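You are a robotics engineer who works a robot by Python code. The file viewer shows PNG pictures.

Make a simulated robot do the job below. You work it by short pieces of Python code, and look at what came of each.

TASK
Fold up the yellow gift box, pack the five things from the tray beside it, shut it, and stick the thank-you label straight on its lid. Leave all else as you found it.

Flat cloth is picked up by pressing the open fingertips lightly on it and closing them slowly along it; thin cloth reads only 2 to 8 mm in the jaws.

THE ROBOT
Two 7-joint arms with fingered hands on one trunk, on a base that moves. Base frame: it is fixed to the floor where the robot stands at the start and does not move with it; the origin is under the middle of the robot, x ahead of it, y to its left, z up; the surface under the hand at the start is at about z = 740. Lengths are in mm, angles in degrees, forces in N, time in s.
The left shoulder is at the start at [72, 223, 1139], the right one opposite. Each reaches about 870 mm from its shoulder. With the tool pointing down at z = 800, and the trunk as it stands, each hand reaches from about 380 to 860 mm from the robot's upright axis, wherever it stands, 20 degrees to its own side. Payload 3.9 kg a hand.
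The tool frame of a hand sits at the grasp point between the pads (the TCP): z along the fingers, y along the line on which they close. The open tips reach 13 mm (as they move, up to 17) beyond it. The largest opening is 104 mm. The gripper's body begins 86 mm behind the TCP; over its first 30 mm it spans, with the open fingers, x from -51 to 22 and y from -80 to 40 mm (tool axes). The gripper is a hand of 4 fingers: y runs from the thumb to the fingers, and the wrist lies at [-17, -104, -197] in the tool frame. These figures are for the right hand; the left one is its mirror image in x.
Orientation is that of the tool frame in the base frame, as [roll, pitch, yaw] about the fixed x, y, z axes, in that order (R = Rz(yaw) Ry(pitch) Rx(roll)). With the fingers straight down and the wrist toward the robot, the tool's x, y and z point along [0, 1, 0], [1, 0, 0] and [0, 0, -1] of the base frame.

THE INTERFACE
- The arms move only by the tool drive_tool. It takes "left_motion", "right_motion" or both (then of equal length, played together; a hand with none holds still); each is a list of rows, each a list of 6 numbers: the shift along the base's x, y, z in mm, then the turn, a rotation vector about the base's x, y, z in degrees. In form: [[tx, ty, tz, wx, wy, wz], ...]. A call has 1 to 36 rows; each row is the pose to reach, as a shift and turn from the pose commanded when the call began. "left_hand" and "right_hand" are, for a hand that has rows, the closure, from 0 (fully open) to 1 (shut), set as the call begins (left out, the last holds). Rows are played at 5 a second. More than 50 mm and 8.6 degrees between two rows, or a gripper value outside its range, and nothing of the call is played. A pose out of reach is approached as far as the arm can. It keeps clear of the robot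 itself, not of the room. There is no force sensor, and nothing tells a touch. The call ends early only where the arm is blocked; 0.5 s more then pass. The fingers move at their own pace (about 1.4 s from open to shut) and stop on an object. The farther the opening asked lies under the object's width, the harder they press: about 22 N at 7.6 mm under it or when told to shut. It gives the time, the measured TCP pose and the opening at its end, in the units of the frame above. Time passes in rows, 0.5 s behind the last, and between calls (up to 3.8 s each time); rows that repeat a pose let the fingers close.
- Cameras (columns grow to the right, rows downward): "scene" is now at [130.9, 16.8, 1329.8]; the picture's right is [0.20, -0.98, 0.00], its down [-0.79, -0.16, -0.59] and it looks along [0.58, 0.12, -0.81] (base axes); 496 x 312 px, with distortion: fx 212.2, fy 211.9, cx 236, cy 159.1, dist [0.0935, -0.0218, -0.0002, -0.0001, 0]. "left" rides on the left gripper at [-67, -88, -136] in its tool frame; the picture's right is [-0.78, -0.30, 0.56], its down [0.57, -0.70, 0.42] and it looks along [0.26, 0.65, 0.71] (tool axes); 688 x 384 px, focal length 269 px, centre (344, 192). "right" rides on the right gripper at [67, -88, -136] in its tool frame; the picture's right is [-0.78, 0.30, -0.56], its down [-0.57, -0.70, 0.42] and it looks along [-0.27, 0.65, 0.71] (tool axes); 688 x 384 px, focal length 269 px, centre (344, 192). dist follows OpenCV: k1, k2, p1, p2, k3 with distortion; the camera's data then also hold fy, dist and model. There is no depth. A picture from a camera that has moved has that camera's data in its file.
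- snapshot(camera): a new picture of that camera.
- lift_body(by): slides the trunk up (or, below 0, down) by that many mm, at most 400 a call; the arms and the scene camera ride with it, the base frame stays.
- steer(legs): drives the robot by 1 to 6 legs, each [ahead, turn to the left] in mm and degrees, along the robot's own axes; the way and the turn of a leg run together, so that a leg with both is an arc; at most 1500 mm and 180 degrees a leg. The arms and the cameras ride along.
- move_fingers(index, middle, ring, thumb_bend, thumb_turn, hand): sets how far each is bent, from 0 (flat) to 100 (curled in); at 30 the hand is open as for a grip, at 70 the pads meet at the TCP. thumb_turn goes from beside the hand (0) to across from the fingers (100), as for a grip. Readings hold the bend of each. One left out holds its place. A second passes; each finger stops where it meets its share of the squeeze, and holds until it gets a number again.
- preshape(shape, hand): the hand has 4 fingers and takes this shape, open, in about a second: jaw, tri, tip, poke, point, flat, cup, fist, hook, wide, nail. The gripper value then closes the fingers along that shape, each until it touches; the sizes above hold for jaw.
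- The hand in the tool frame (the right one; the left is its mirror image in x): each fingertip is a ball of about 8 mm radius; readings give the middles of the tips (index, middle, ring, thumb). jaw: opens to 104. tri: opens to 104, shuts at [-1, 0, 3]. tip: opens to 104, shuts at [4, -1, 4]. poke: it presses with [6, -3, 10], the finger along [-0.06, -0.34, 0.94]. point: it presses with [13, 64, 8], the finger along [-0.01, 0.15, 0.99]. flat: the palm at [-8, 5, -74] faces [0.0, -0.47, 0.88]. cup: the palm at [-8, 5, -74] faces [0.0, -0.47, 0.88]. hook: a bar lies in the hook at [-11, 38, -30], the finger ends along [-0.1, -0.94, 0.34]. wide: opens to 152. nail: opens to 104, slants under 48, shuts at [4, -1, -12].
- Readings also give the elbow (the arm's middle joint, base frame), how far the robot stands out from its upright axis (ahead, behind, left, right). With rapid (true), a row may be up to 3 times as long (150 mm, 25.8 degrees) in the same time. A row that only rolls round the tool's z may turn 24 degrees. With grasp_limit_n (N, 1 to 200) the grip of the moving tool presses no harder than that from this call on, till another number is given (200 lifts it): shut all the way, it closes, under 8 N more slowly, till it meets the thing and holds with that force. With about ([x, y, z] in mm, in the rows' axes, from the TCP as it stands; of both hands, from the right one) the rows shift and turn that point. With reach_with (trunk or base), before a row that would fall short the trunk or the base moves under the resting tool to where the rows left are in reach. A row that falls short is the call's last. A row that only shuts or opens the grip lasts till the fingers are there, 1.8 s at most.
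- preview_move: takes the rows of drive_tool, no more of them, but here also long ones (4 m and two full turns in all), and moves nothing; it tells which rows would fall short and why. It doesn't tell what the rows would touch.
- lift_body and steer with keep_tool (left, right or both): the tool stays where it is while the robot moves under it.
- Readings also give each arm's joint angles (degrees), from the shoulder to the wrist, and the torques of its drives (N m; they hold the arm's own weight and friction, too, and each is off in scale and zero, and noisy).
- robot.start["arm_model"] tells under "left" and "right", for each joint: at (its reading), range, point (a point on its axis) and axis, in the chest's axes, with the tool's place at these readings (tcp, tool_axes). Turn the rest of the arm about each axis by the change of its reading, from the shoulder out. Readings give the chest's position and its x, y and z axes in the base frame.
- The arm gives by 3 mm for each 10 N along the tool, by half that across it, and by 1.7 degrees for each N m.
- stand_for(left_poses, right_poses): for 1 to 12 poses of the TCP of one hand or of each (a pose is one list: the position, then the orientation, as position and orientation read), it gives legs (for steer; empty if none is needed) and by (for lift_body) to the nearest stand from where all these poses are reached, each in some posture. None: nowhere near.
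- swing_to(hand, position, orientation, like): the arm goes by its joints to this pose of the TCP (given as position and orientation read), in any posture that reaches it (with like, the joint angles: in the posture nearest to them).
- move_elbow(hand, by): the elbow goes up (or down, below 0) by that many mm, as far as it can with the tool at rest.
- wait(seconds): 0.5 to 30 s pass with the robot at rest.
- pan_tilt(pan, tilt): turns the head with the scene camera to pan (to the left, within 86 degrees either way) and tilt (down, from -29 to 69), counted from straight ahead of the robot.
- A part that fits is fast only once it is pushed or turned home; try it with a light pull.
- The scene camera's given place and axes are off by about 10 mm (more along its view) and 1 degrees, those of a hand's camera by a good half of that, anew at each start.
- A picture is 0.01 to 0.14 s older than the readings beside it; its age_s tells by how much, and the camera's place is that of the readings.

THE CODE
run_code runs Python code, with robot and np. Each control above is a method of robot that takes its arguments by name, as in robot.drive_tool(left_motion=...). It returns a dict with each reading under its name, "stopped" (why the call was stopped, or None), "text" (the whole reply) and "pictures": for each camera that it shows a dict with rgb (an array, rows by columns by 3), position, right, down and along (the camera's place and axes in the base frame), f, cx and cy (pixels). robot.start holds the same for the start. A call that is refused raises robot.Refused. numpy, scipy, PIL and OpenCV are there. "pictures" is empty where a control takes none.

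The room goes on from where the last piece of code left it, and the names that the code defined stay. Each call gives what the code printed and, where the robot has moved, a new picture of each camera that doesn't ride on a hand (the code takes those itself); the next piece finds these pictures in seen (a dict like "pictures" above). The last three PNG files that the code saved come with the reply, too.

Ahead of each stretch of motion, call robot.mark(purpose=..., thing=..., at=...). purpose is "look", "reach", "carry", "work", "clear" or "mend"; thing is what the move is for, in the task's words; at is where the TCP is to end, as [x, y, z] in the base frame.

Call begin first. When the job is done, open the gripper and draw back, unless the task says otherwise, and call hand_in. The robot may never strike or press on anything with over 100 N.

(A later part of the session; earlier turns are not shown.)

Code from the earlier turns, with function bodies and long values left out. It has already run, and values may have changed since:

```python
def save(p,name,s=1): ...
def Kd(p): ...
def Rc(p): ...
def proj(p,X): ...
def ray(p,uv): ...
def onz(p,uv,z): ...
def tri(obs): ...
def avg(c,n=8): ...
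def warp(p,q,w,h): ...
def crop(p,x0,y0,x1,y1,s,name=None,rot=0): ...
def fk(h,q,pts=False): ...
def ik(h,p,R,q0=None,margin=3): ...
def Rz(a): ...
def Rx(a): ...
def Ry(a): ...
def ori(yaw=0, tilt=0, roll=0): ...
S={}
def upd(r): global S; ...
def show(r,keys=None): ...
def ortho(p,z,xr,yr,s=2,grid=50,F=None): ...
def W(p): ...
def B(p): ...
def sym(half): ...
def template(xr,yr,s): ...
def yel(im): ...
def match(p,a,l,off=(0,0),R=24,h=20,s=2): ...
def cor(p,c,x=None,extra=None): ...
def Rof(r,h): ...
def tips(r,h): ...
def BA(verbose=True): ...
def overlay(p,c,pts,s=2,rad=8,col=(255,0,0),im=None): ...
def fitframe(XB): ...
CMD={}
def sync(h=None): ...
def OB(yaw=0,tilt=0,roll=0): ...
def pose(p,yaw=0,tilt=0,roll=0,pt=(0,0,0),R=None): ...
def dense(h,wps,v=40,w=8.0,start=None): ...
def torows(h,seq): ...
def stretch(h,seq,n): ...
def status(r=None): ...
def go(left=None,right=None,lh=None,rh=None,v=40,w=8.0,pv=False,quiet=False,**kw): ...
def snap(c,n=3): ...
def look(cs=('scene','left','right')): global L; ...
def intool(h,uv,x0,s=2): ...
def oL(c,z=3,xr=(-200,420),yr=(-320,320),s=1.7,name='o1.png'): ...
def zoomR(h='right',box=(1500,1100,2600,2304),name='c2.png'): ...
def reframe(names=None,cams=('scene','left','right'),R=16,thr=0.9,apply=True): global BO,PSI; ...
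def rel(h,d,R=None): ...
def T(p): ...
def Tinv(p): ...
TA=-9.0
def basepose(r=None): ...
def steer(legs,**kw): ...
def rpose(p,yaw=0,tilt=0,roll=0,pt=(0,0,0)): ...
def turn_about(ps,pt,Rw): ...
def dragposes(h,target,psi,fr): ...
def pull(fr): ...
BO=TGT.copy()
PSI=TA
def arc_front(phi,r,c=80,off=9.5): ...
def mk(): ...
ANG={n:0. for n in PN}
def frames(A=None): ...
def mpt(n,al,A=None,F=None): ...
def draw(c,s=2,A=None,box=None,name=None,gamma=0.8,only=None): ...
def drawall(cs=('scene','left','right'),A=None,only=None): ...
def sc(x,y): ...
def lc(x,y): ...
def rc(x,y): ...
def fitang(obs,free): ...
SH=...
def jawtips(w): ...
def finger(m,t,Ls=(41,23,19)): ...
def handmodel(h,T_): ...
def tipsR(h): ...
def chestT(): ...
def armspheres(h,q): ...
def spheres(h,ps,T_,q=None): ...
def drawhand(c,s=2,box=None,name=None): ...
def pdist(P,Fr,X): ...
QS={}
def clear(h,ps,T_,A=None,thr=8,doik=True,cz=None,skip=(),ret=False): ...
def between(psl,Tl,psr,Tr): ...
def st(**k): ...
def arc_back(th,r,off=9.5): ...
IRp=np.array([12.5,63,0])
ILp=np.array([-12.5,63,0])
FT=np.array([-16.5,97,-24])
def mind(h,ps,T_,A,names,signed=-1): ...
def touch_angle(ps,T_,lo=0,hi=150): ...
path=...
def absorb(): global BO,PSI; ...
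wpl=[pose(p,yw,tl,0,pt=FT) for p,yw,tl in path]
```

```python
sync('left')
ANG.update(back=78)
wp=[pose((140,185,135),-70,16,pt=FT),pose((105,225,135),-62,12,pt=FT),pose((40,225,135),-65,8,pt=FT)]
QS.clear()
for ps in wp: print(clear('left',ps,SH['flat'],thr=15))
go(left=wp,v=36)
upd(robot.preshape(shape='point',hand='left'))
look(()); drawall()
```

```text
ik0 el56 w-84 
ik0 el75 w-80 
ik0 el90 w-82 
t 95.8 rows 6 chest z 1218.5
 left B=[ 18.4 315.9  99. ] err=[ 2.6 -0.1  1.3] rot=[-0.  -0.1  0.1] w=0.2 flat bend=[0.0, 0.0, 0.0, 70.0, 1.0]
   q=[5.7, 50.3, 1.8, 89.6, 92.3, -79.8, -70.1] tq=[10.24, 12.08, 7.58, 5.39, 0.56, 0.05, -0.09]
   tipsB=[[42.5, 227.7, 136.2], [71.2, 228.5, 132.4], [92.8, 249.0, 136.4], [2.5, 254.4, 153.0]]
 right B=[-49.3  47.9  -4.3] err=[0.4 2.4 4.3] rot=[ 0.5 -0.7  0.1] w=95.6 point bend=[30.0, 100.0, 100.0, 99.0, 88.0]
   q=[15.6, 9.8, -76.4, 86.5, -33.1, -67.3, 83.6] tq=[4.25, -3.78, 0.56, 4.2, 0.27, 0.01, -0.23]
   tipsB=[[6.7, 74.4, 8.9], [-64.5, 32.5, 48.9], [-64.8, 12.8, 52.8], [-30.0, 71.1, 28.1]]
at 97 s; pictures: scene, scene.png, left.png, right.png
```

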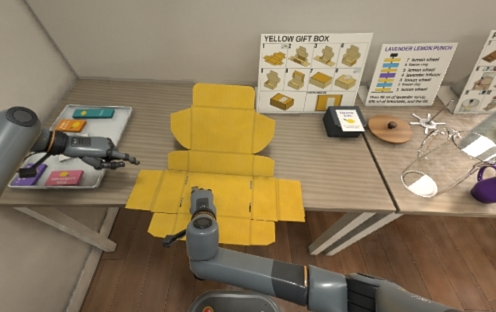

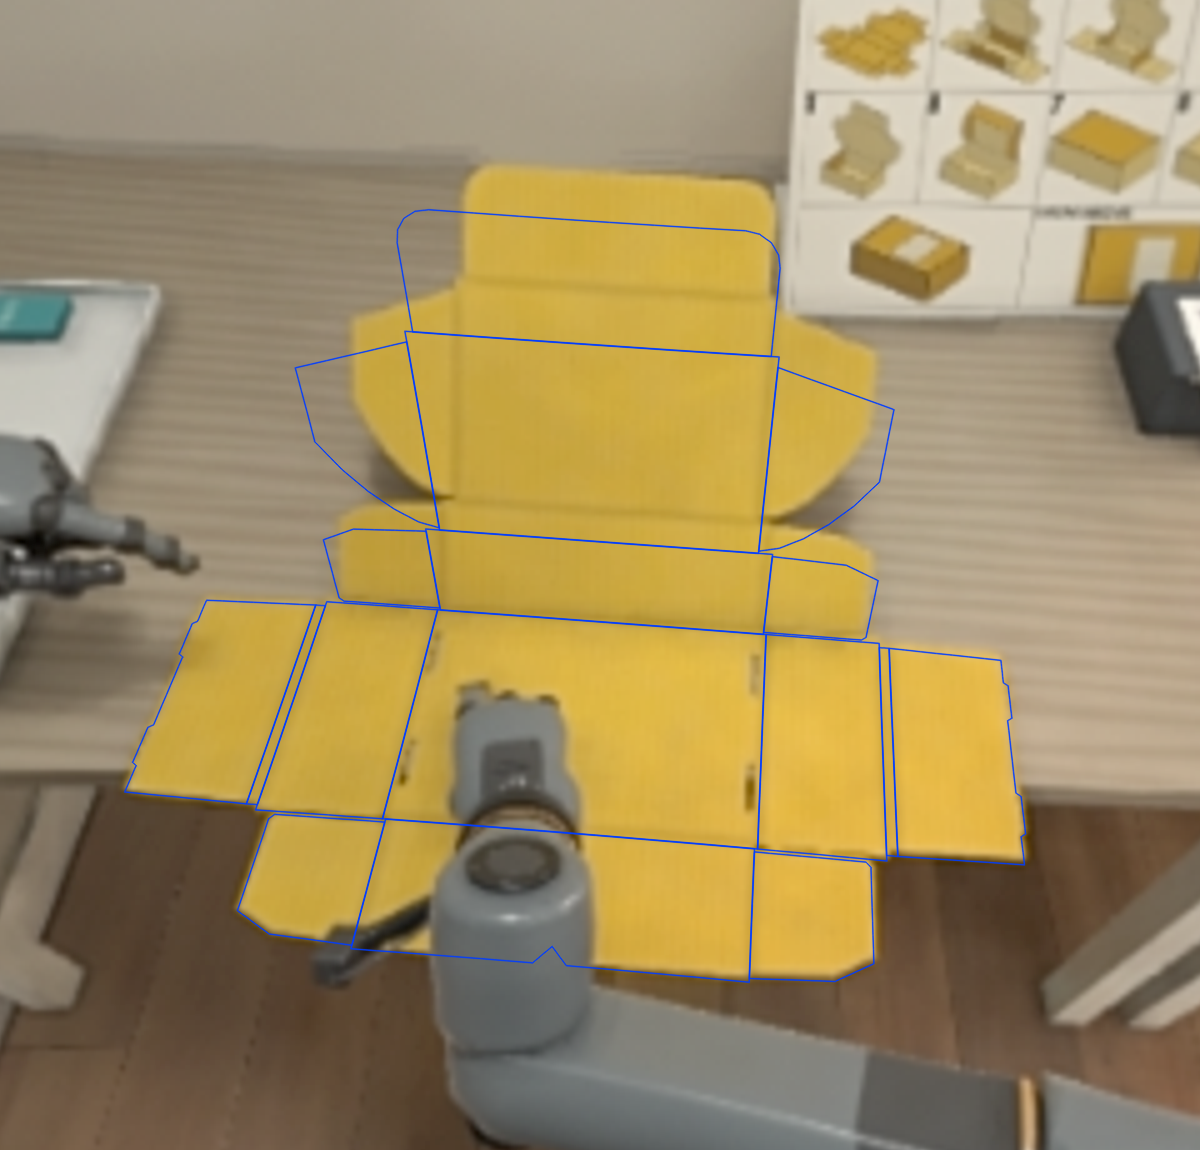

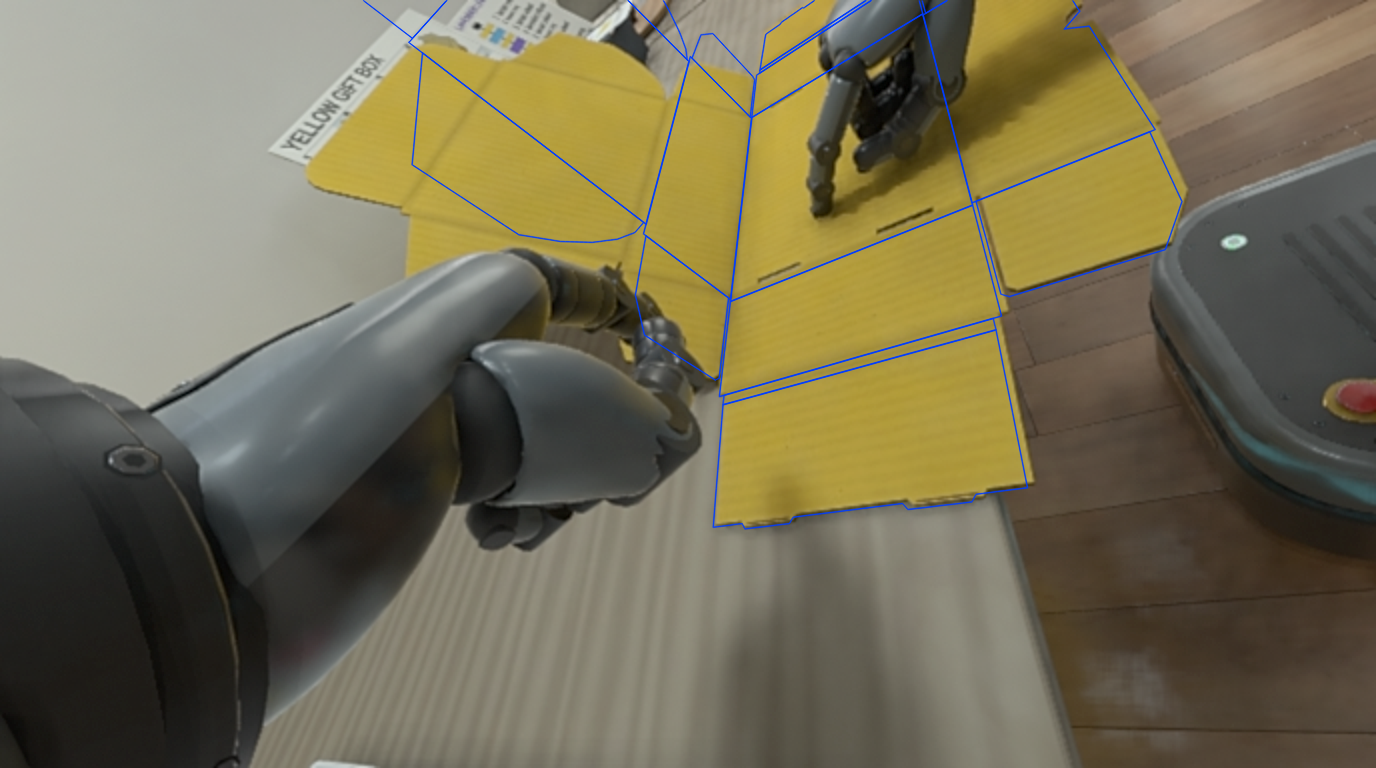

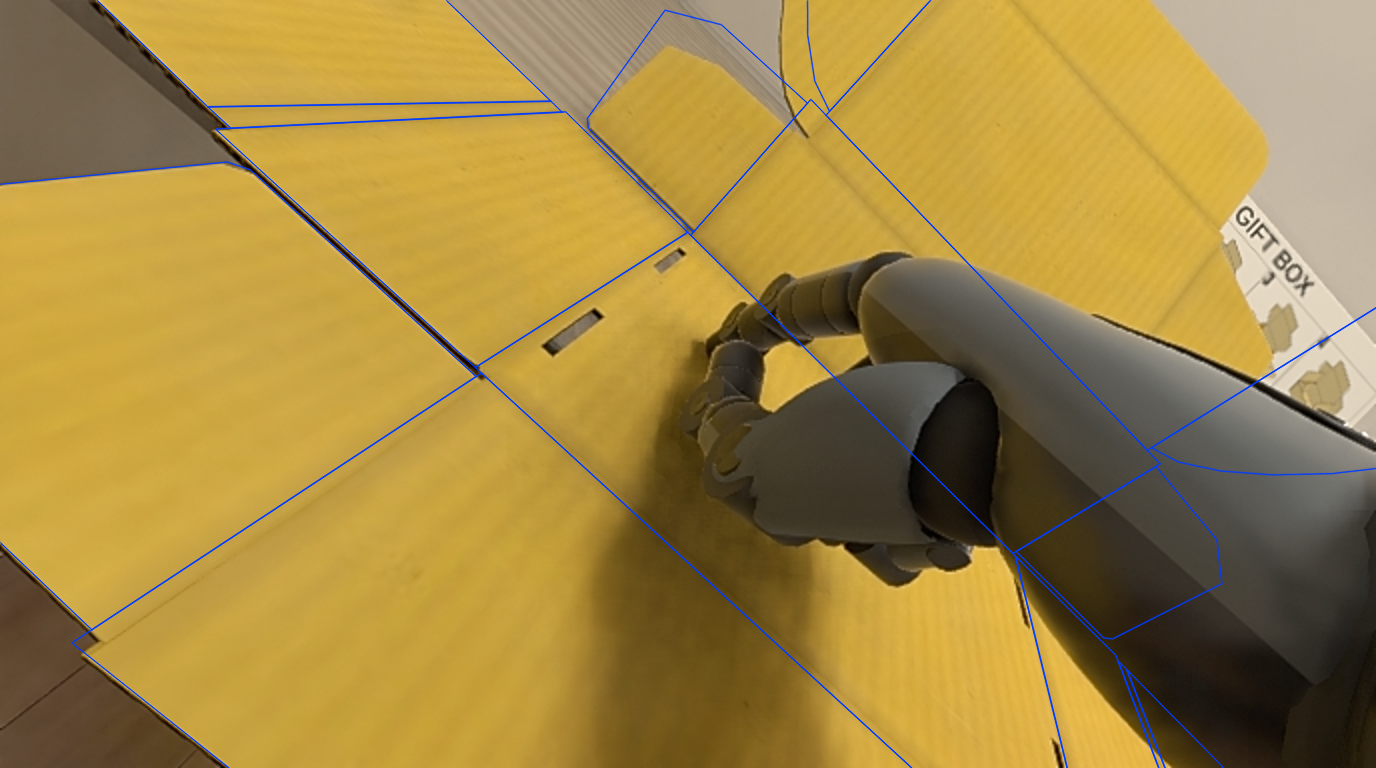

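```python
fitang([(rc(668,45),'ebL',(141,191)),(rc(806,134),'back',(158,108.5)),(sc(875,352),'dustR',(281,-179)),(sc(352,320),'dustL',(281,179)),(sc(456,280),'lid',(312,108.5)),(sc(776,300),'lid',(312,-108.5)),(rc(1222,231),'lid',(312,-104)),(lc(403,207),'lid',(312,104)),(lc(667,96),'back',(158,-108.5))],['back','lid','dustL'])
drawall(('scene',))
```

```text
{'back': 50.5, 'lid': -4.6, 'dustL': 5.4} res px [ 0.6 -1.7  1.8  2.9  0.4  0.8 -0.   0.1  0.4  0.4  0.1  0.6  1.   1.6
  0.9  0.4  1.4  0.9]
at 97 s; pictures: scene.png
```

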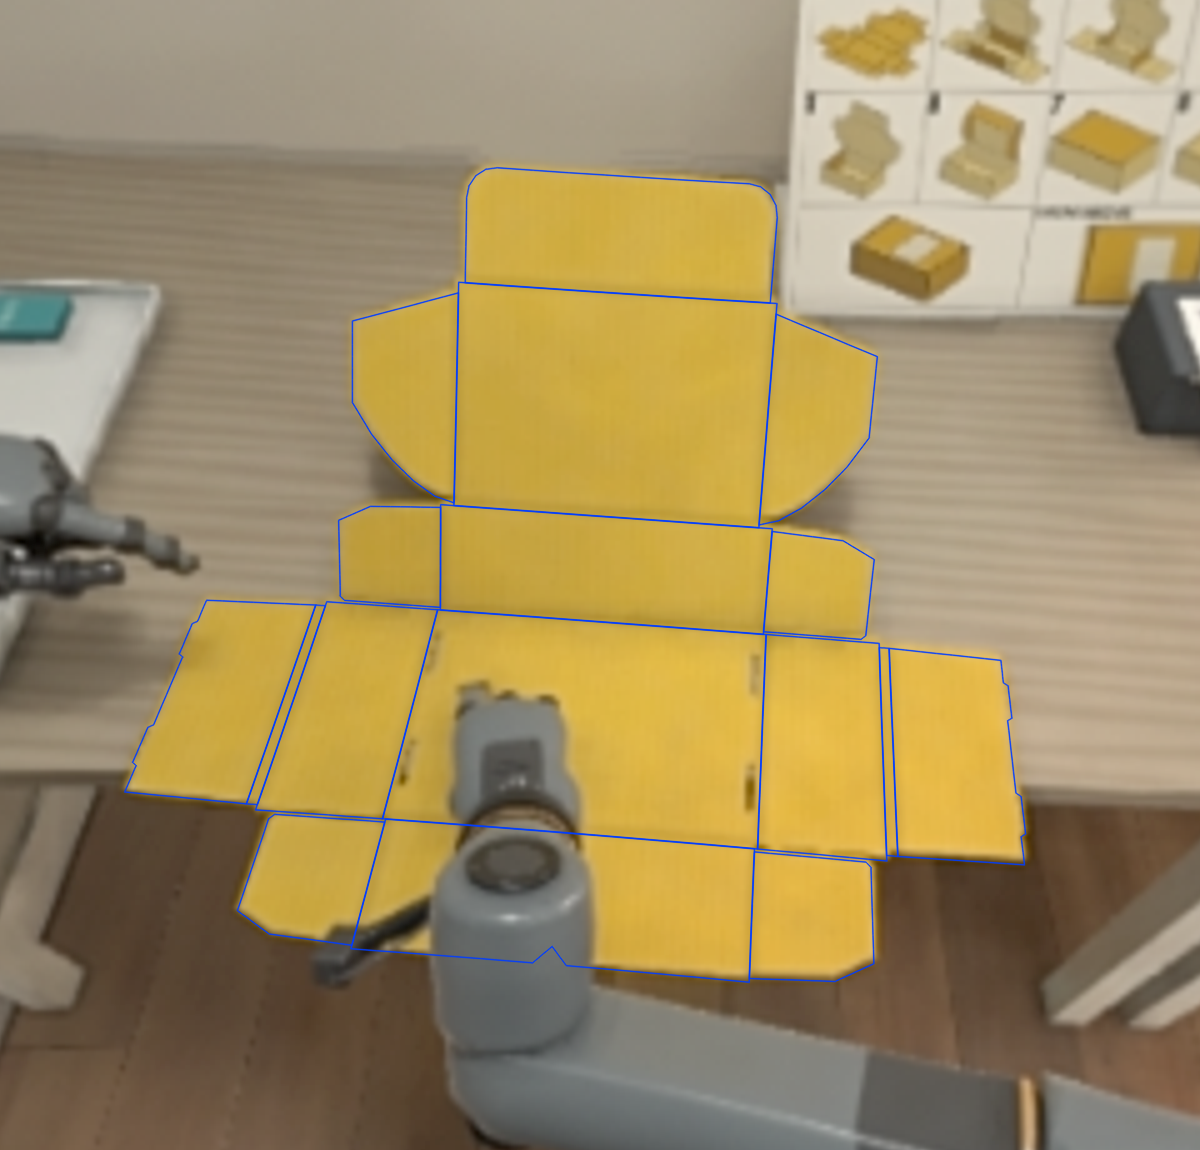

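```python
ANG.update(lid=-3,dustL=3)
def mindL(ps,A): return mind('left',ps,SH['point'],A,['back','lid','dustL','ebL'])
QS.clear()
pp=[(None,(120,235,125),-55,22),(None,(195,215,108),-50,33),(None,(215,145,112),-50,40),(60,(178,140,135),-58,40),(75,(134,128,156),-72,32),(90,(92,100,150),-90,20),(105,(59,75,114),-95,15),(120,(48,60,76),-95,10),(135,(40,55,55),-90,8),(145,(31,55,47),-90,8),(160,(21,55,33),-90,8),(176,(14.5,55,15.5),-90,8)]
hold=pose((-22,50,10),8,15,pt=IRp)
for th,p,yw,tl in pp:
    ps=pose(p,yw,tl,pt=ILp); A=st(back=th,lid=0) if th else ANG
    print(th,clear('left',ps,SH['point'],A,thr=8), between(ps,SH['point'],hold,SH['point']))
for th in(135,145,150): print(th,clear('right',hold,SH['point'],st(back=th,lid=4),thr=20))
for th in(130,150,176): print(th,clear('right',pose((35,-214,10),35,10,pt=IRp),SH['point'],st(back=th,lid=4),thr=20))
```

```text
None ik0 el77 w-73  hands indexT/indexP:237
None ik0 el53 w-69  hands forearm/cam:204
None ik0 el54 w-65 dustL+indexM:-9 dustL+indexP:-9 hands forearm/cam:164
60 ik0 el61 w-72 dustL-indexM:-10 dustL+thumbT:-8 hands forearm/cam:179
75 ik0 el67 w-83 dustL+indexM:-10 dustL+indexP:-10 hands indexT/indexP:197
90 ik0 el69 w-93 lid-indexM:2 lid-indexT:3 dustL-thumbT:-2 dustL-thumbP:0 hands indexT/indexP:152
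105 ik0 el77 w-92 lid-indexT:-0 lid-thumbT:2 dustL-thumbT:1 dustL-thumbP:4 hands indexT/indexP:99
120 ik0 el80 w-88 back-indexT:0 lid-indexT:0 lid-thumbT:7 hands indexT/indexM:70
135 ik0 el86 w-83 back-indexT:0 lid-indexT:7 hands indexT/indexM:54
145 ik0 el87 w-82 back-indexT:-0 lid-indexT:7 hands indexT/indexM:42
160 ik0 el87 w-81 back-indexT:0 lid-indexT:7 hands indexT/indexM:30
176 ik0 el86 w-80 floor+indexT:4 back-indexT:-0 lid-indexT:7 TABLE indexT:8 hands indexT/indexT:21
135 ik0 el89 w-73 floor+indexT:-1 floor+thumbP:10 front+thumbP:10 front+thumbT:10 TABLE indexT:2
145 ik0 el89 w-73 floor+indexT:-1 floor+thumbP:10 front+thumbP:10 front+thumbT:10 lid+palm:1 lid+ringP:3 tuck+wrist:-7 tuck+wristring:7 TABLE indexT:2
150 ik0 el89 w-73 floor+indexT:-1 floor+thumbP:10 front+thumbP:10 front+thumbT:10 lid+palm:-14 lid+ringP:-12 tuck+wrist:-33 tuck+wristring:-18 TABLE indexT:2
130 ik0 el108 w-18 ebR+indexM:17 ebR+indexT:18 sideR+indexT:5 brR+indexT:0 brR+indexM:18 roR+indexT:-1 roR+thumbP:15 TABLE indexT:2
150 ik0 el108 w-18 ebR-indexM:12 ebR-indexT:12 sideR+indexT:5 brR+indexT:0 brR+indexM:18 roR+indexT:-1 roR+thumbP:15 TABLE indexT:2
176 ik0 el108 w-18 ebR-indexT:13 sideR+indexT:5 brR+indexT:0 brR+indexM:18 roR+indexT:-1 roR+thumbP:15 TABLE indexT:2
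at 97 s; pictures: none, as the robot has not moved
```

```python
sync()
pp=[(None,(130,240,118),-55,22),(None,(215,220,95),-50,33),(None,(232,150,95),-50,38),(56,(205,138,118),-55,38),(68,(168,130,140),-65,35),(80,(128,118,152),-78,28),(92,(90,98,150),-88,20),(104,(56,78,135),-93,15),(116,(36,62,108),-95,12),(127,(36,52,76),-94,10),(136,(39,48,54),-90,8)]
QS.clear()
for th,p,yw,tl in pp[:3]: print(th,clear('left',pose(p,yw,tl,pt=ILp),SH['point'],ANG,thr=8))
wl=[pose(p,yw,tl,pt=ILp) for th,p,yw,tl in pp]
wr=[(*rel('right',(0,0,16)),16),pose((10,-60,45),20,10,pt=IRp),pose((35,-205,26),35,10,pt=IRp),(*pose((35,-215,14),35,10,pt=IRp),8),(*pose((35,-215,6),35,10,pt=IRp),3)]
for ps in wr: print(clear('right',ps[:2],SH['point'],ANG,thr=8,doik=False))
go(left=wl,pv=True)
robot.mark(purpose='reach',thing='yellow gift box: hold side panel, finger behind the lid',at=wl[2][0].round().tolist())
go(left=wl[:3],right=wr,v=40)
robot.mark(purpose='work',thing='yellow gift box: fold the back wall right over to set its crease',at=wl[-1][0].round().tolist())
go(left=wl[3:],v=28)
look(()); ANG.update(back=136,lid=3); drawall()
```

```text
None ik0 el72 w-73 
None ik0 el31 w-72 
None ik0 el40 w-66 dustL-indexP:1



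brR+indexT:4 roR+indexT:3 TABLE indexT:6
sideR+indexT:4 brR+indexT:-3 roR+indexT:-5 TABLE indexT:-2
19 rows: every row is in reach
left fingertips at the last pose, as now bent (base frame): [[432.0, 377.0, 793.0], [472.0, 448.0, 833.0], [492.0, 449.0, 837.0], [432.0, 414.0, 815.0]]
t 100.9 rows 15 chest z 1217.9
 left B=[208.7 196.7  54.8] err=[-0.9  0.6 -1.4] rot=[ 0.3 -0.  -0.1] w=0.2 point bend=[29.0, 100.0, 100.0, 99.0, 86.0]
   q=[36.2, 25.4, 5.7, 39.5, 98.2, -66.1, -94.5] tq=[16.87, 9.1, 3.46, 7.42, 1.11, -0.31, -0.11]
   tipsB=[[230.7, 149.0, 92.9], [191.5, 234.4, 95.1], [202.9, 250.6, 97.0], [198.9, 179.1, 93.8]]
 right B=[  -7.4 -259.1   -3.3] err=[1.3 1.7 1.6] rot=[ 0.2 -0.7  0.1] w=95.6 point bend=[29.0, 100.0, 100.0, 99.0, 88.0]
   q=[3.5, 65.2, -58.2, 109.5, -16.6, -18.0, 68.5] tq=[4.31, 5.88, 1.69, 1.07, 0.12, -0.5, -0.3]
   tipsB=[[36.0, -212.1, 9.6], [-14.5, -277.6, 50.6], [-7.3, -295.9, 54.9], [2.6, -229.5, 28.1]]
t 104.5 rows 15 chest z 1218.0
 left B=[ 51.8 113.8  45.4] err=[0.3 3.4 0.2] rot=[-0.2 -0.1  0.1] w=0.2 point bend=[28.0, 100.0, 100.0, 100.0, 86.0]
   q=[20.7, 33.5, -19.2, 85.6, 81.7, -82.4, -75.4] tq=[11.31, 6.45, 4.89, 5.92, 0.16, -0.39, -0.25]
   tipsB=[[38.3, 49.9, 54.9], [62.8, 128.7, 100.2], [82.0, 132.2, 104.3], [33.0, 87.3, 76.5]]
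 right B=[  -8.8 -260.9   -2.6] err=[-0.2 -0.1  2.3] rot=[ 0.2 -0.7  0.2] w=95.6 point bend=[29.0, 100.0, 100.0, 99.0, 88.0]
   q=[3.6, 65.1, -58.2, 109.5, -16.6, -18.1, 68.5] tq=[3.63, 6.29, 1.33, 1.08, 0.17, -0.58, -0.31]
   tipsB=[[34.2, -214.2, 8.6], [-15.9, -279.3, 51.3], [-8.7, -297.6, 55.6], [1.1, -231.2, 28.8]]
at 105 s; pictures: scene, scene.png, left.png, right.png
```

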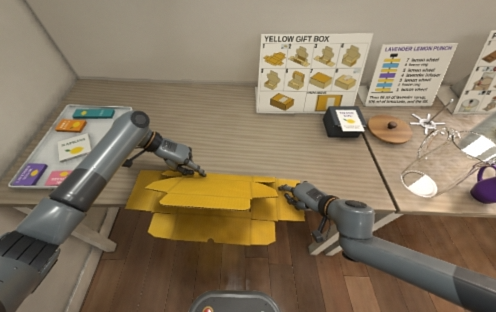

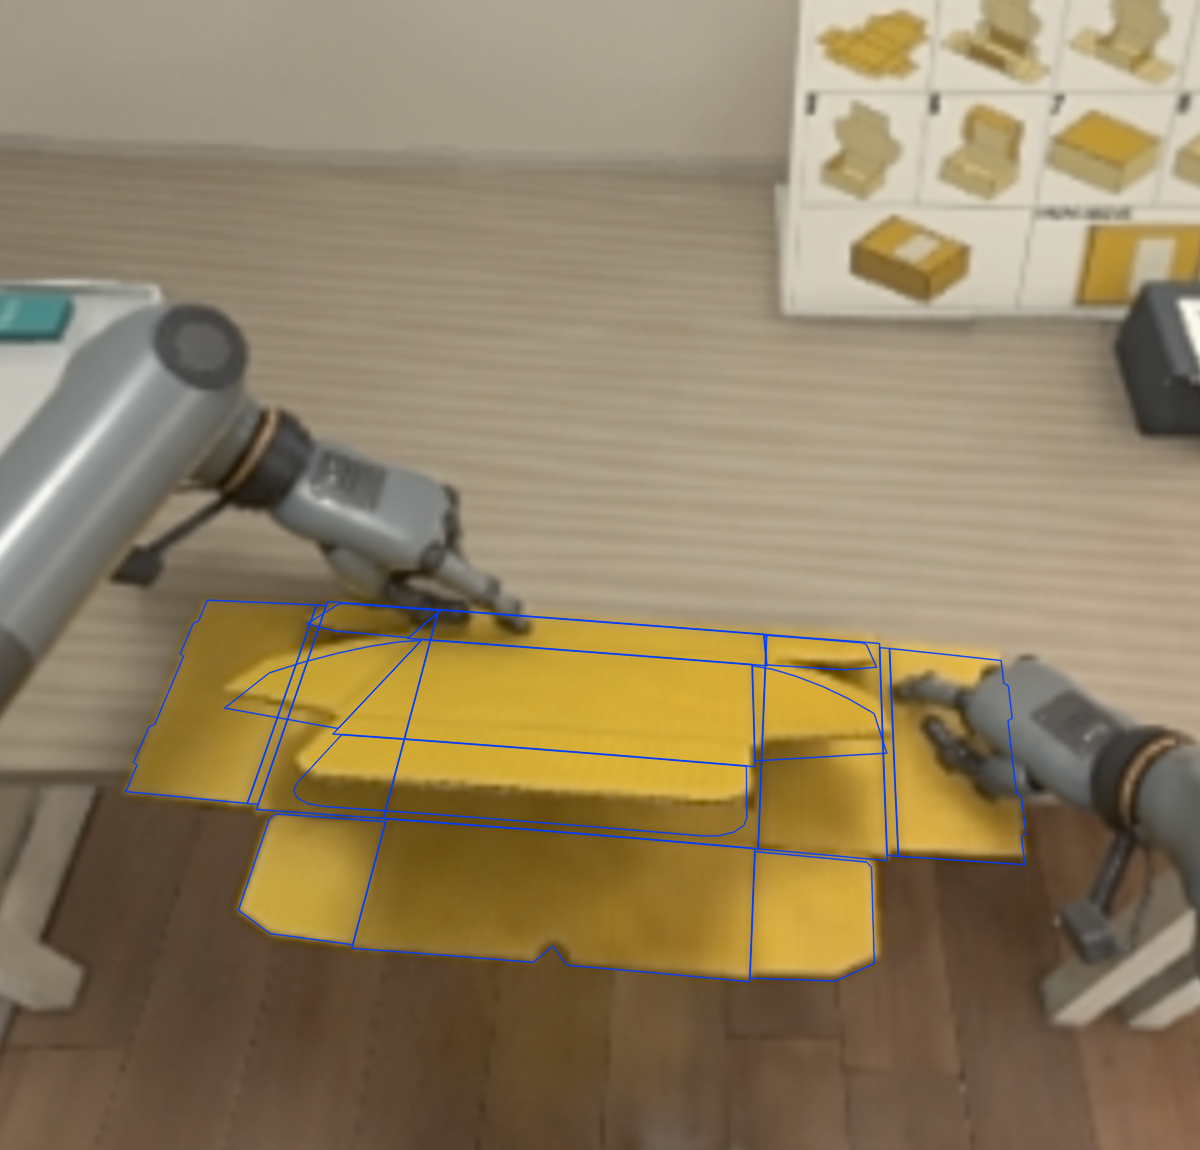

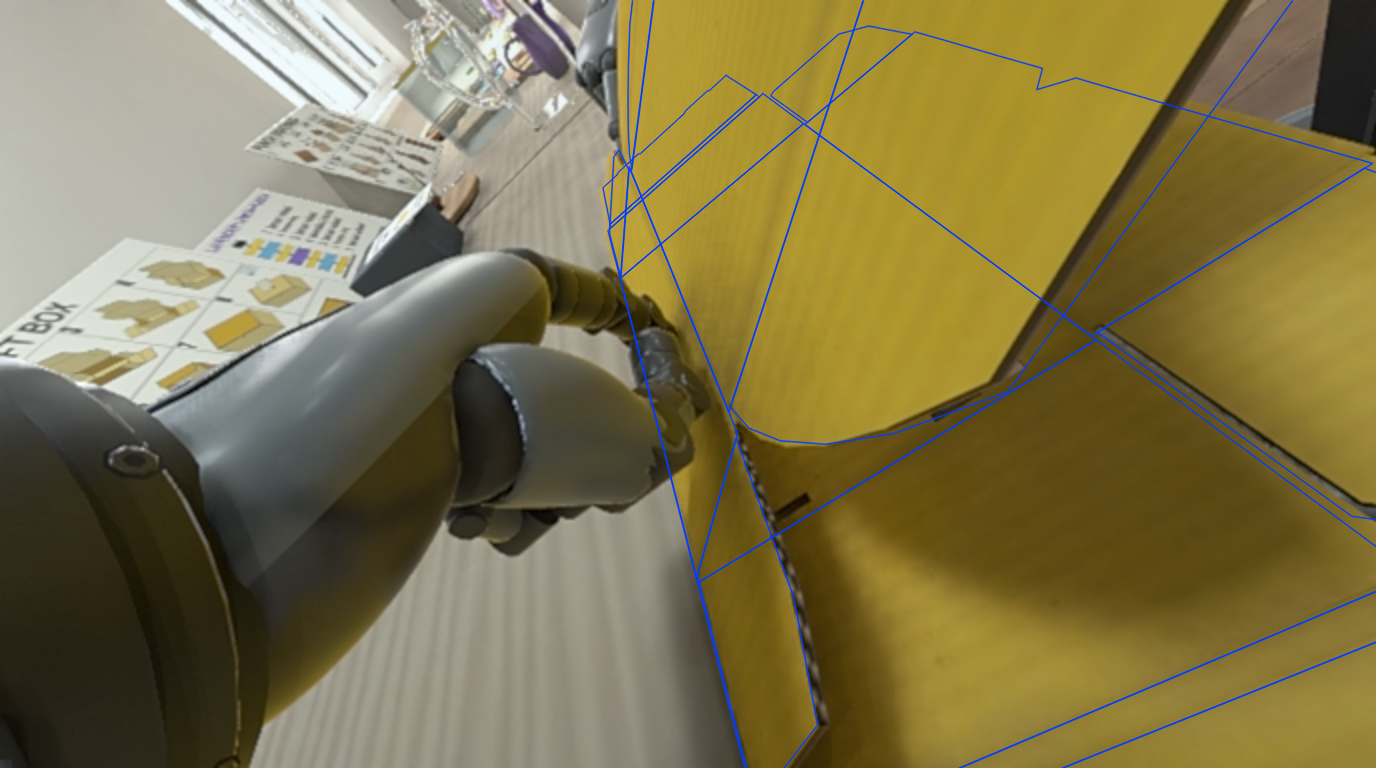

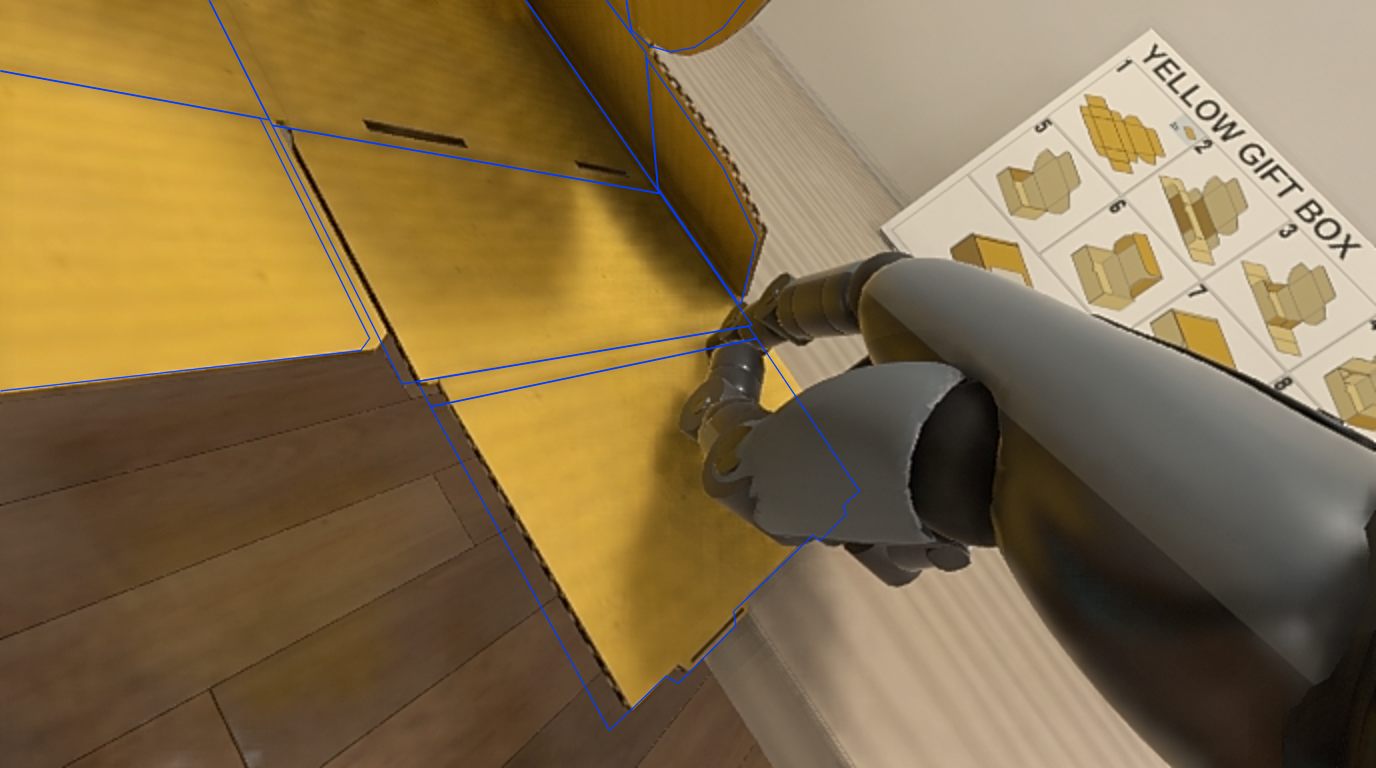

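```python
def bw(th,r=66,l=48,yw=-90,tl=8):
    a,z=arc_back(th,r); return pose((a,l,z),yw,tl,pt=ILp)
go(left=[bw(t) for t in(143,150,157)],v=20)
if S['left_position'][2]-CMD['left'][0][2]<3:
    go(left=[bw(t) for t in(163,168,172,175)],v=20)
look(()); ANG.update(back=174,lid=0); drawall(('scene','right'))
```

```text
t 105.6 rows 3 chest z 1218.0
 left B=[ 35.9 109.9  29.2] err=[ 0.8 -0.5  1.9] rot=[-0.5 -0.1  0.2] w=0.2 point bend=[29.0, 100.0, 100.0, 100.0, 86.0]
   q=[17.7, 33.5, -19.5, 87.3, 81.2, -80.9, -76.3] tq=[9.05, 6.99, 4.25, 5.6, -0.3, -0.62, -0.2]
   tipsB=[[22.6, 47.6, 38.7], [46.8, 125.1, 83.9], [66.0, 128.7, 88.0], [17.1, 83.6, 60.4]]
 right B=[  -8.9 -260.9   -2.5] err=[-0.3 -0.1  2.4] rot=[ 0.2 -0.7  0.2] w=95.6 point bend=[30.0, 100.0, 100.0, 99.0, 88.0]
   q=[3.5, 65.1, -58.1, 109.5, -16.7, -18.0, 68.5] tq=[3.37, 6.83, 1.44, 0.95, 0.12, -0.49, -0.3]
   tipsB=[[34.1, -214.2, 8.7], [-16.0, -279.4, 51.4], [-8.8, -297.7, 55.7], [1.0, -231.3, 28.9]]
t 107.5 rows 4 chest z 1218.0
 left B=[ 26.9 111.1   5.8] err=[-0.3  0.8 -2.1] rot=[ 0.2 -0.1 -0.2] w=0.2 point bend=[29.0, 100.0, 100.0, 100.0, 86.0]
   q=[16.3, 33.0, -20.6, 86.2, 80.1, -79.4, -78.3] tq=[12.14, 5.86, 5.66, 6.82, 0.62, -0.18, -0.1]
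   tipsB=[[13.0, 47.8, 15.3], [37.9, 125.6, 60.7], [57.1, 129.0, 64.9], [7.9, 84.6, 36.7]]
 right B=[  -8.9 -261.3   -2.3] err=[-0.3 -0.5  2.6] rot=[ 0.3 -0.8  0.2] w=0.0 point bend=[29.0, 100.0, 100.0, 99.0, 88.0]
   q=[3.3, 65.1, -58.0, 109.5, -16.8, -17.9, 68.5] tq=[3.4, 6.04, 1.44, 0.95, 0.09, -0.46, -0.31]
   tipsB=[[34.1, -214.7, 9.0], [-16.1, -279.8, 51.6], [-8.9, -298.1, 55.9], [1.0, -231.7, 29.1]]
at 108 s; pictures: scene, scene.png, right.png
```

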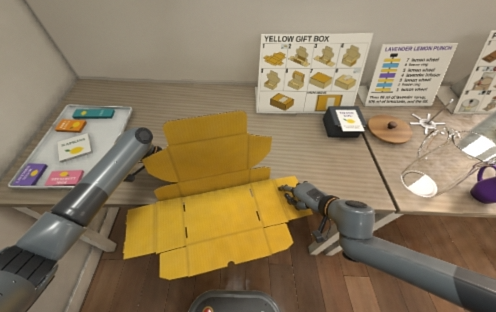

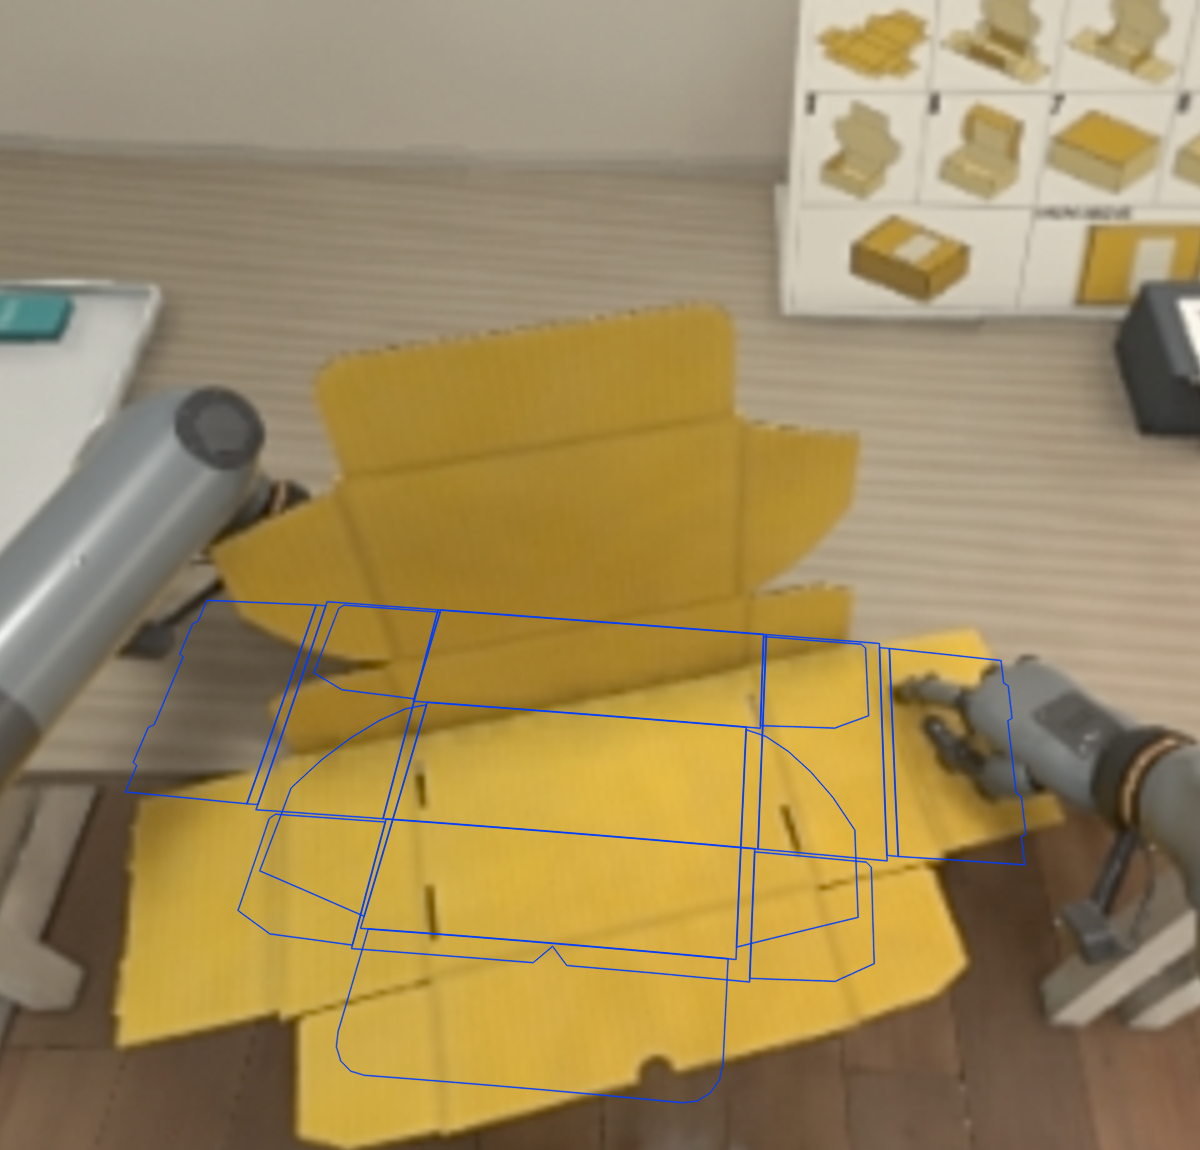

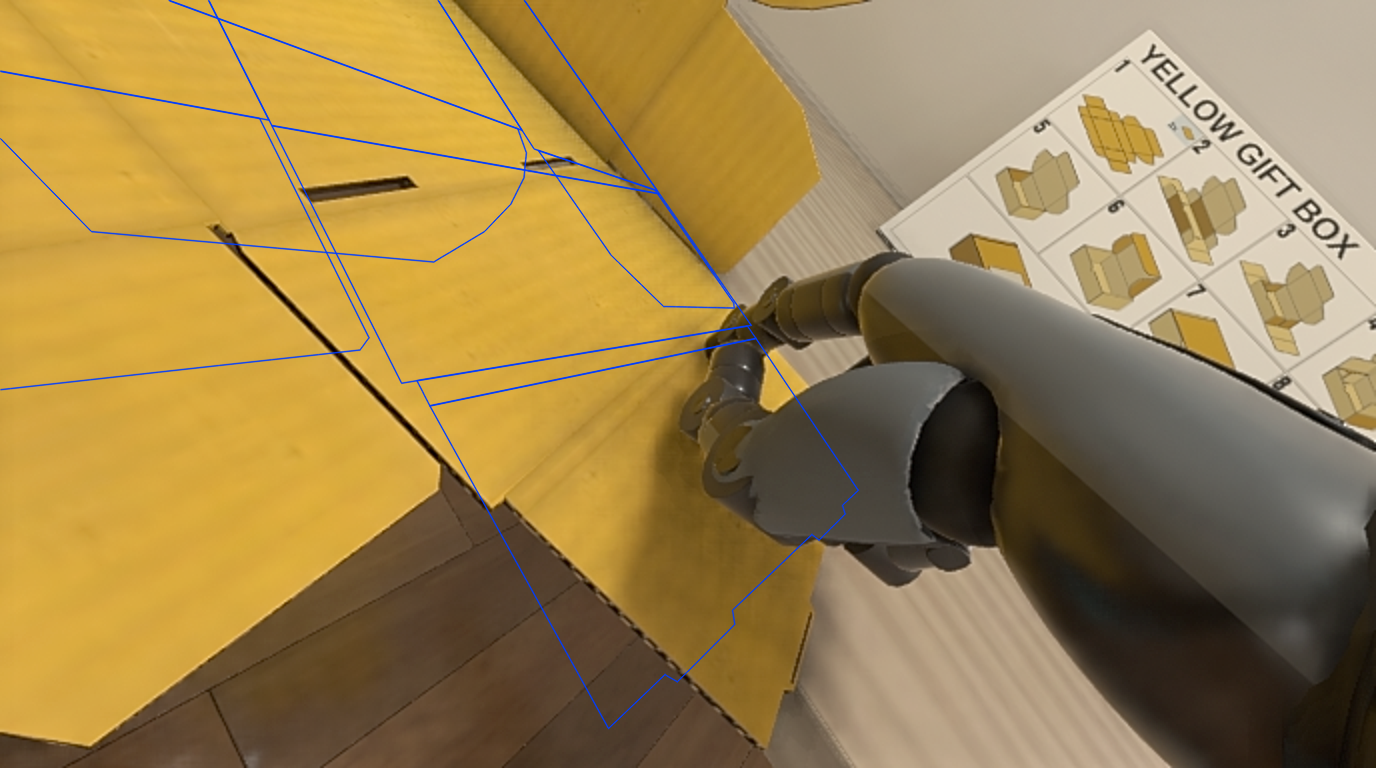

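```python
ANG.update(back=90,lid=0,dpsi=17,da=-60,dl=-10)
fitang([(sc(1063,820),'roR',(-73,-286)),(sc(975,629),'roR',(73,-286)),(sc(968,965),'efR',(-141,-191)),(sc(120,1047),'roL',(-73,286)),(sc(298,1136),'efL',(-141,191)),(sc(859,436),'dustR',(281,-179)),(sc(213,546),'dustL',(281,179)),(sc(738,415),'lid',(312,-108.5)),(sc(342,480),'lid',(312,108.5)),(sc(850,590),'ebR',(141,-191)),(sc(270,708),'ebL',(141,191)),(rc(820,177),'ebR',(141,-191)),(rc(222,230),'floor',(-80,-119)),(rc(766,746),'roR',(-73,-286))],['da','dl','dpsi','back','lid','dustL','floor'])
absorb(); status(); drawall()
print(clear('left',(np.array(S['left_position']),Rof(S,'left')),SH['point'],thr=15))
```

```text
{'da': -60.2, 'dl': -19.4, 'dpsi': 18.1, 'back': 83.2, 'lid': -1.1, 'dustL': -1.7, 'floor': 0.1} res px [-0.  -0.4 -0.5 -0.4 -0.6 -0.8 -0.5  0.4  0.2  0.1 -0.5 -0.2 -0.9 -0.1
  0.3 -0.2 -1.8  0.4  0.6 -0.  -0.7 -0.2 -0.1  0.9  0.4 -0.2 -0.3  0.6]
box T [265.3 380.1 739. ] 14.4
 left B=[123.4  97.    5.8] err=[-0.   0.8 -2.1] rot=[ 0.2 -0.2 -0.2] w=0.2 point bend=[29.0, 100.0, 100.0, 100.0, 86.0]
   q=[16.3, 33.0, -20.6, 86.2, 80.1, -79.4, -78.3] tq=[12.14, 5.86, 5.66, 6.82, 0.62, -0.18, -0.1]
   tipsB=[[90.5, 41.1, 15.3], [138.4, 107.2, 60.7], [157.7, 104.5, 64.9], [97.1, 77.6, 36.7]]
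 right B=[ -26.5 -245.9   -2.3] err=[-0.4 -0.4  2.6] rot=[ 0.  -0.8  0.2] w=0.0 point bend=[29.0, 100.0, 100.0, 99.0, 88.0]
   q=[3.3, 65.1, -58.0, 109.5, -16.8, -17.9, 68.5] tq=[3.4, 6.04, 1.44, 0.95, 0.09, -0.46, -0.31]
   tipsB=[[29.0, -214.9, 9.0], [-39.0, -261.3, 51.6], [-37.8, -280.9, 55.9], [-7.9, -220.8, 29.1]]
ik0 el86 w-80 floor+indexT:8 back-indexM:-2 back-indexP:-2 lid-indexP:2 lid-palm:5 dustL-forearm:-7 dustL-palm:13 TABLE indexT:6
at 108 s; pictures: scene.png, left.png, right.png
```

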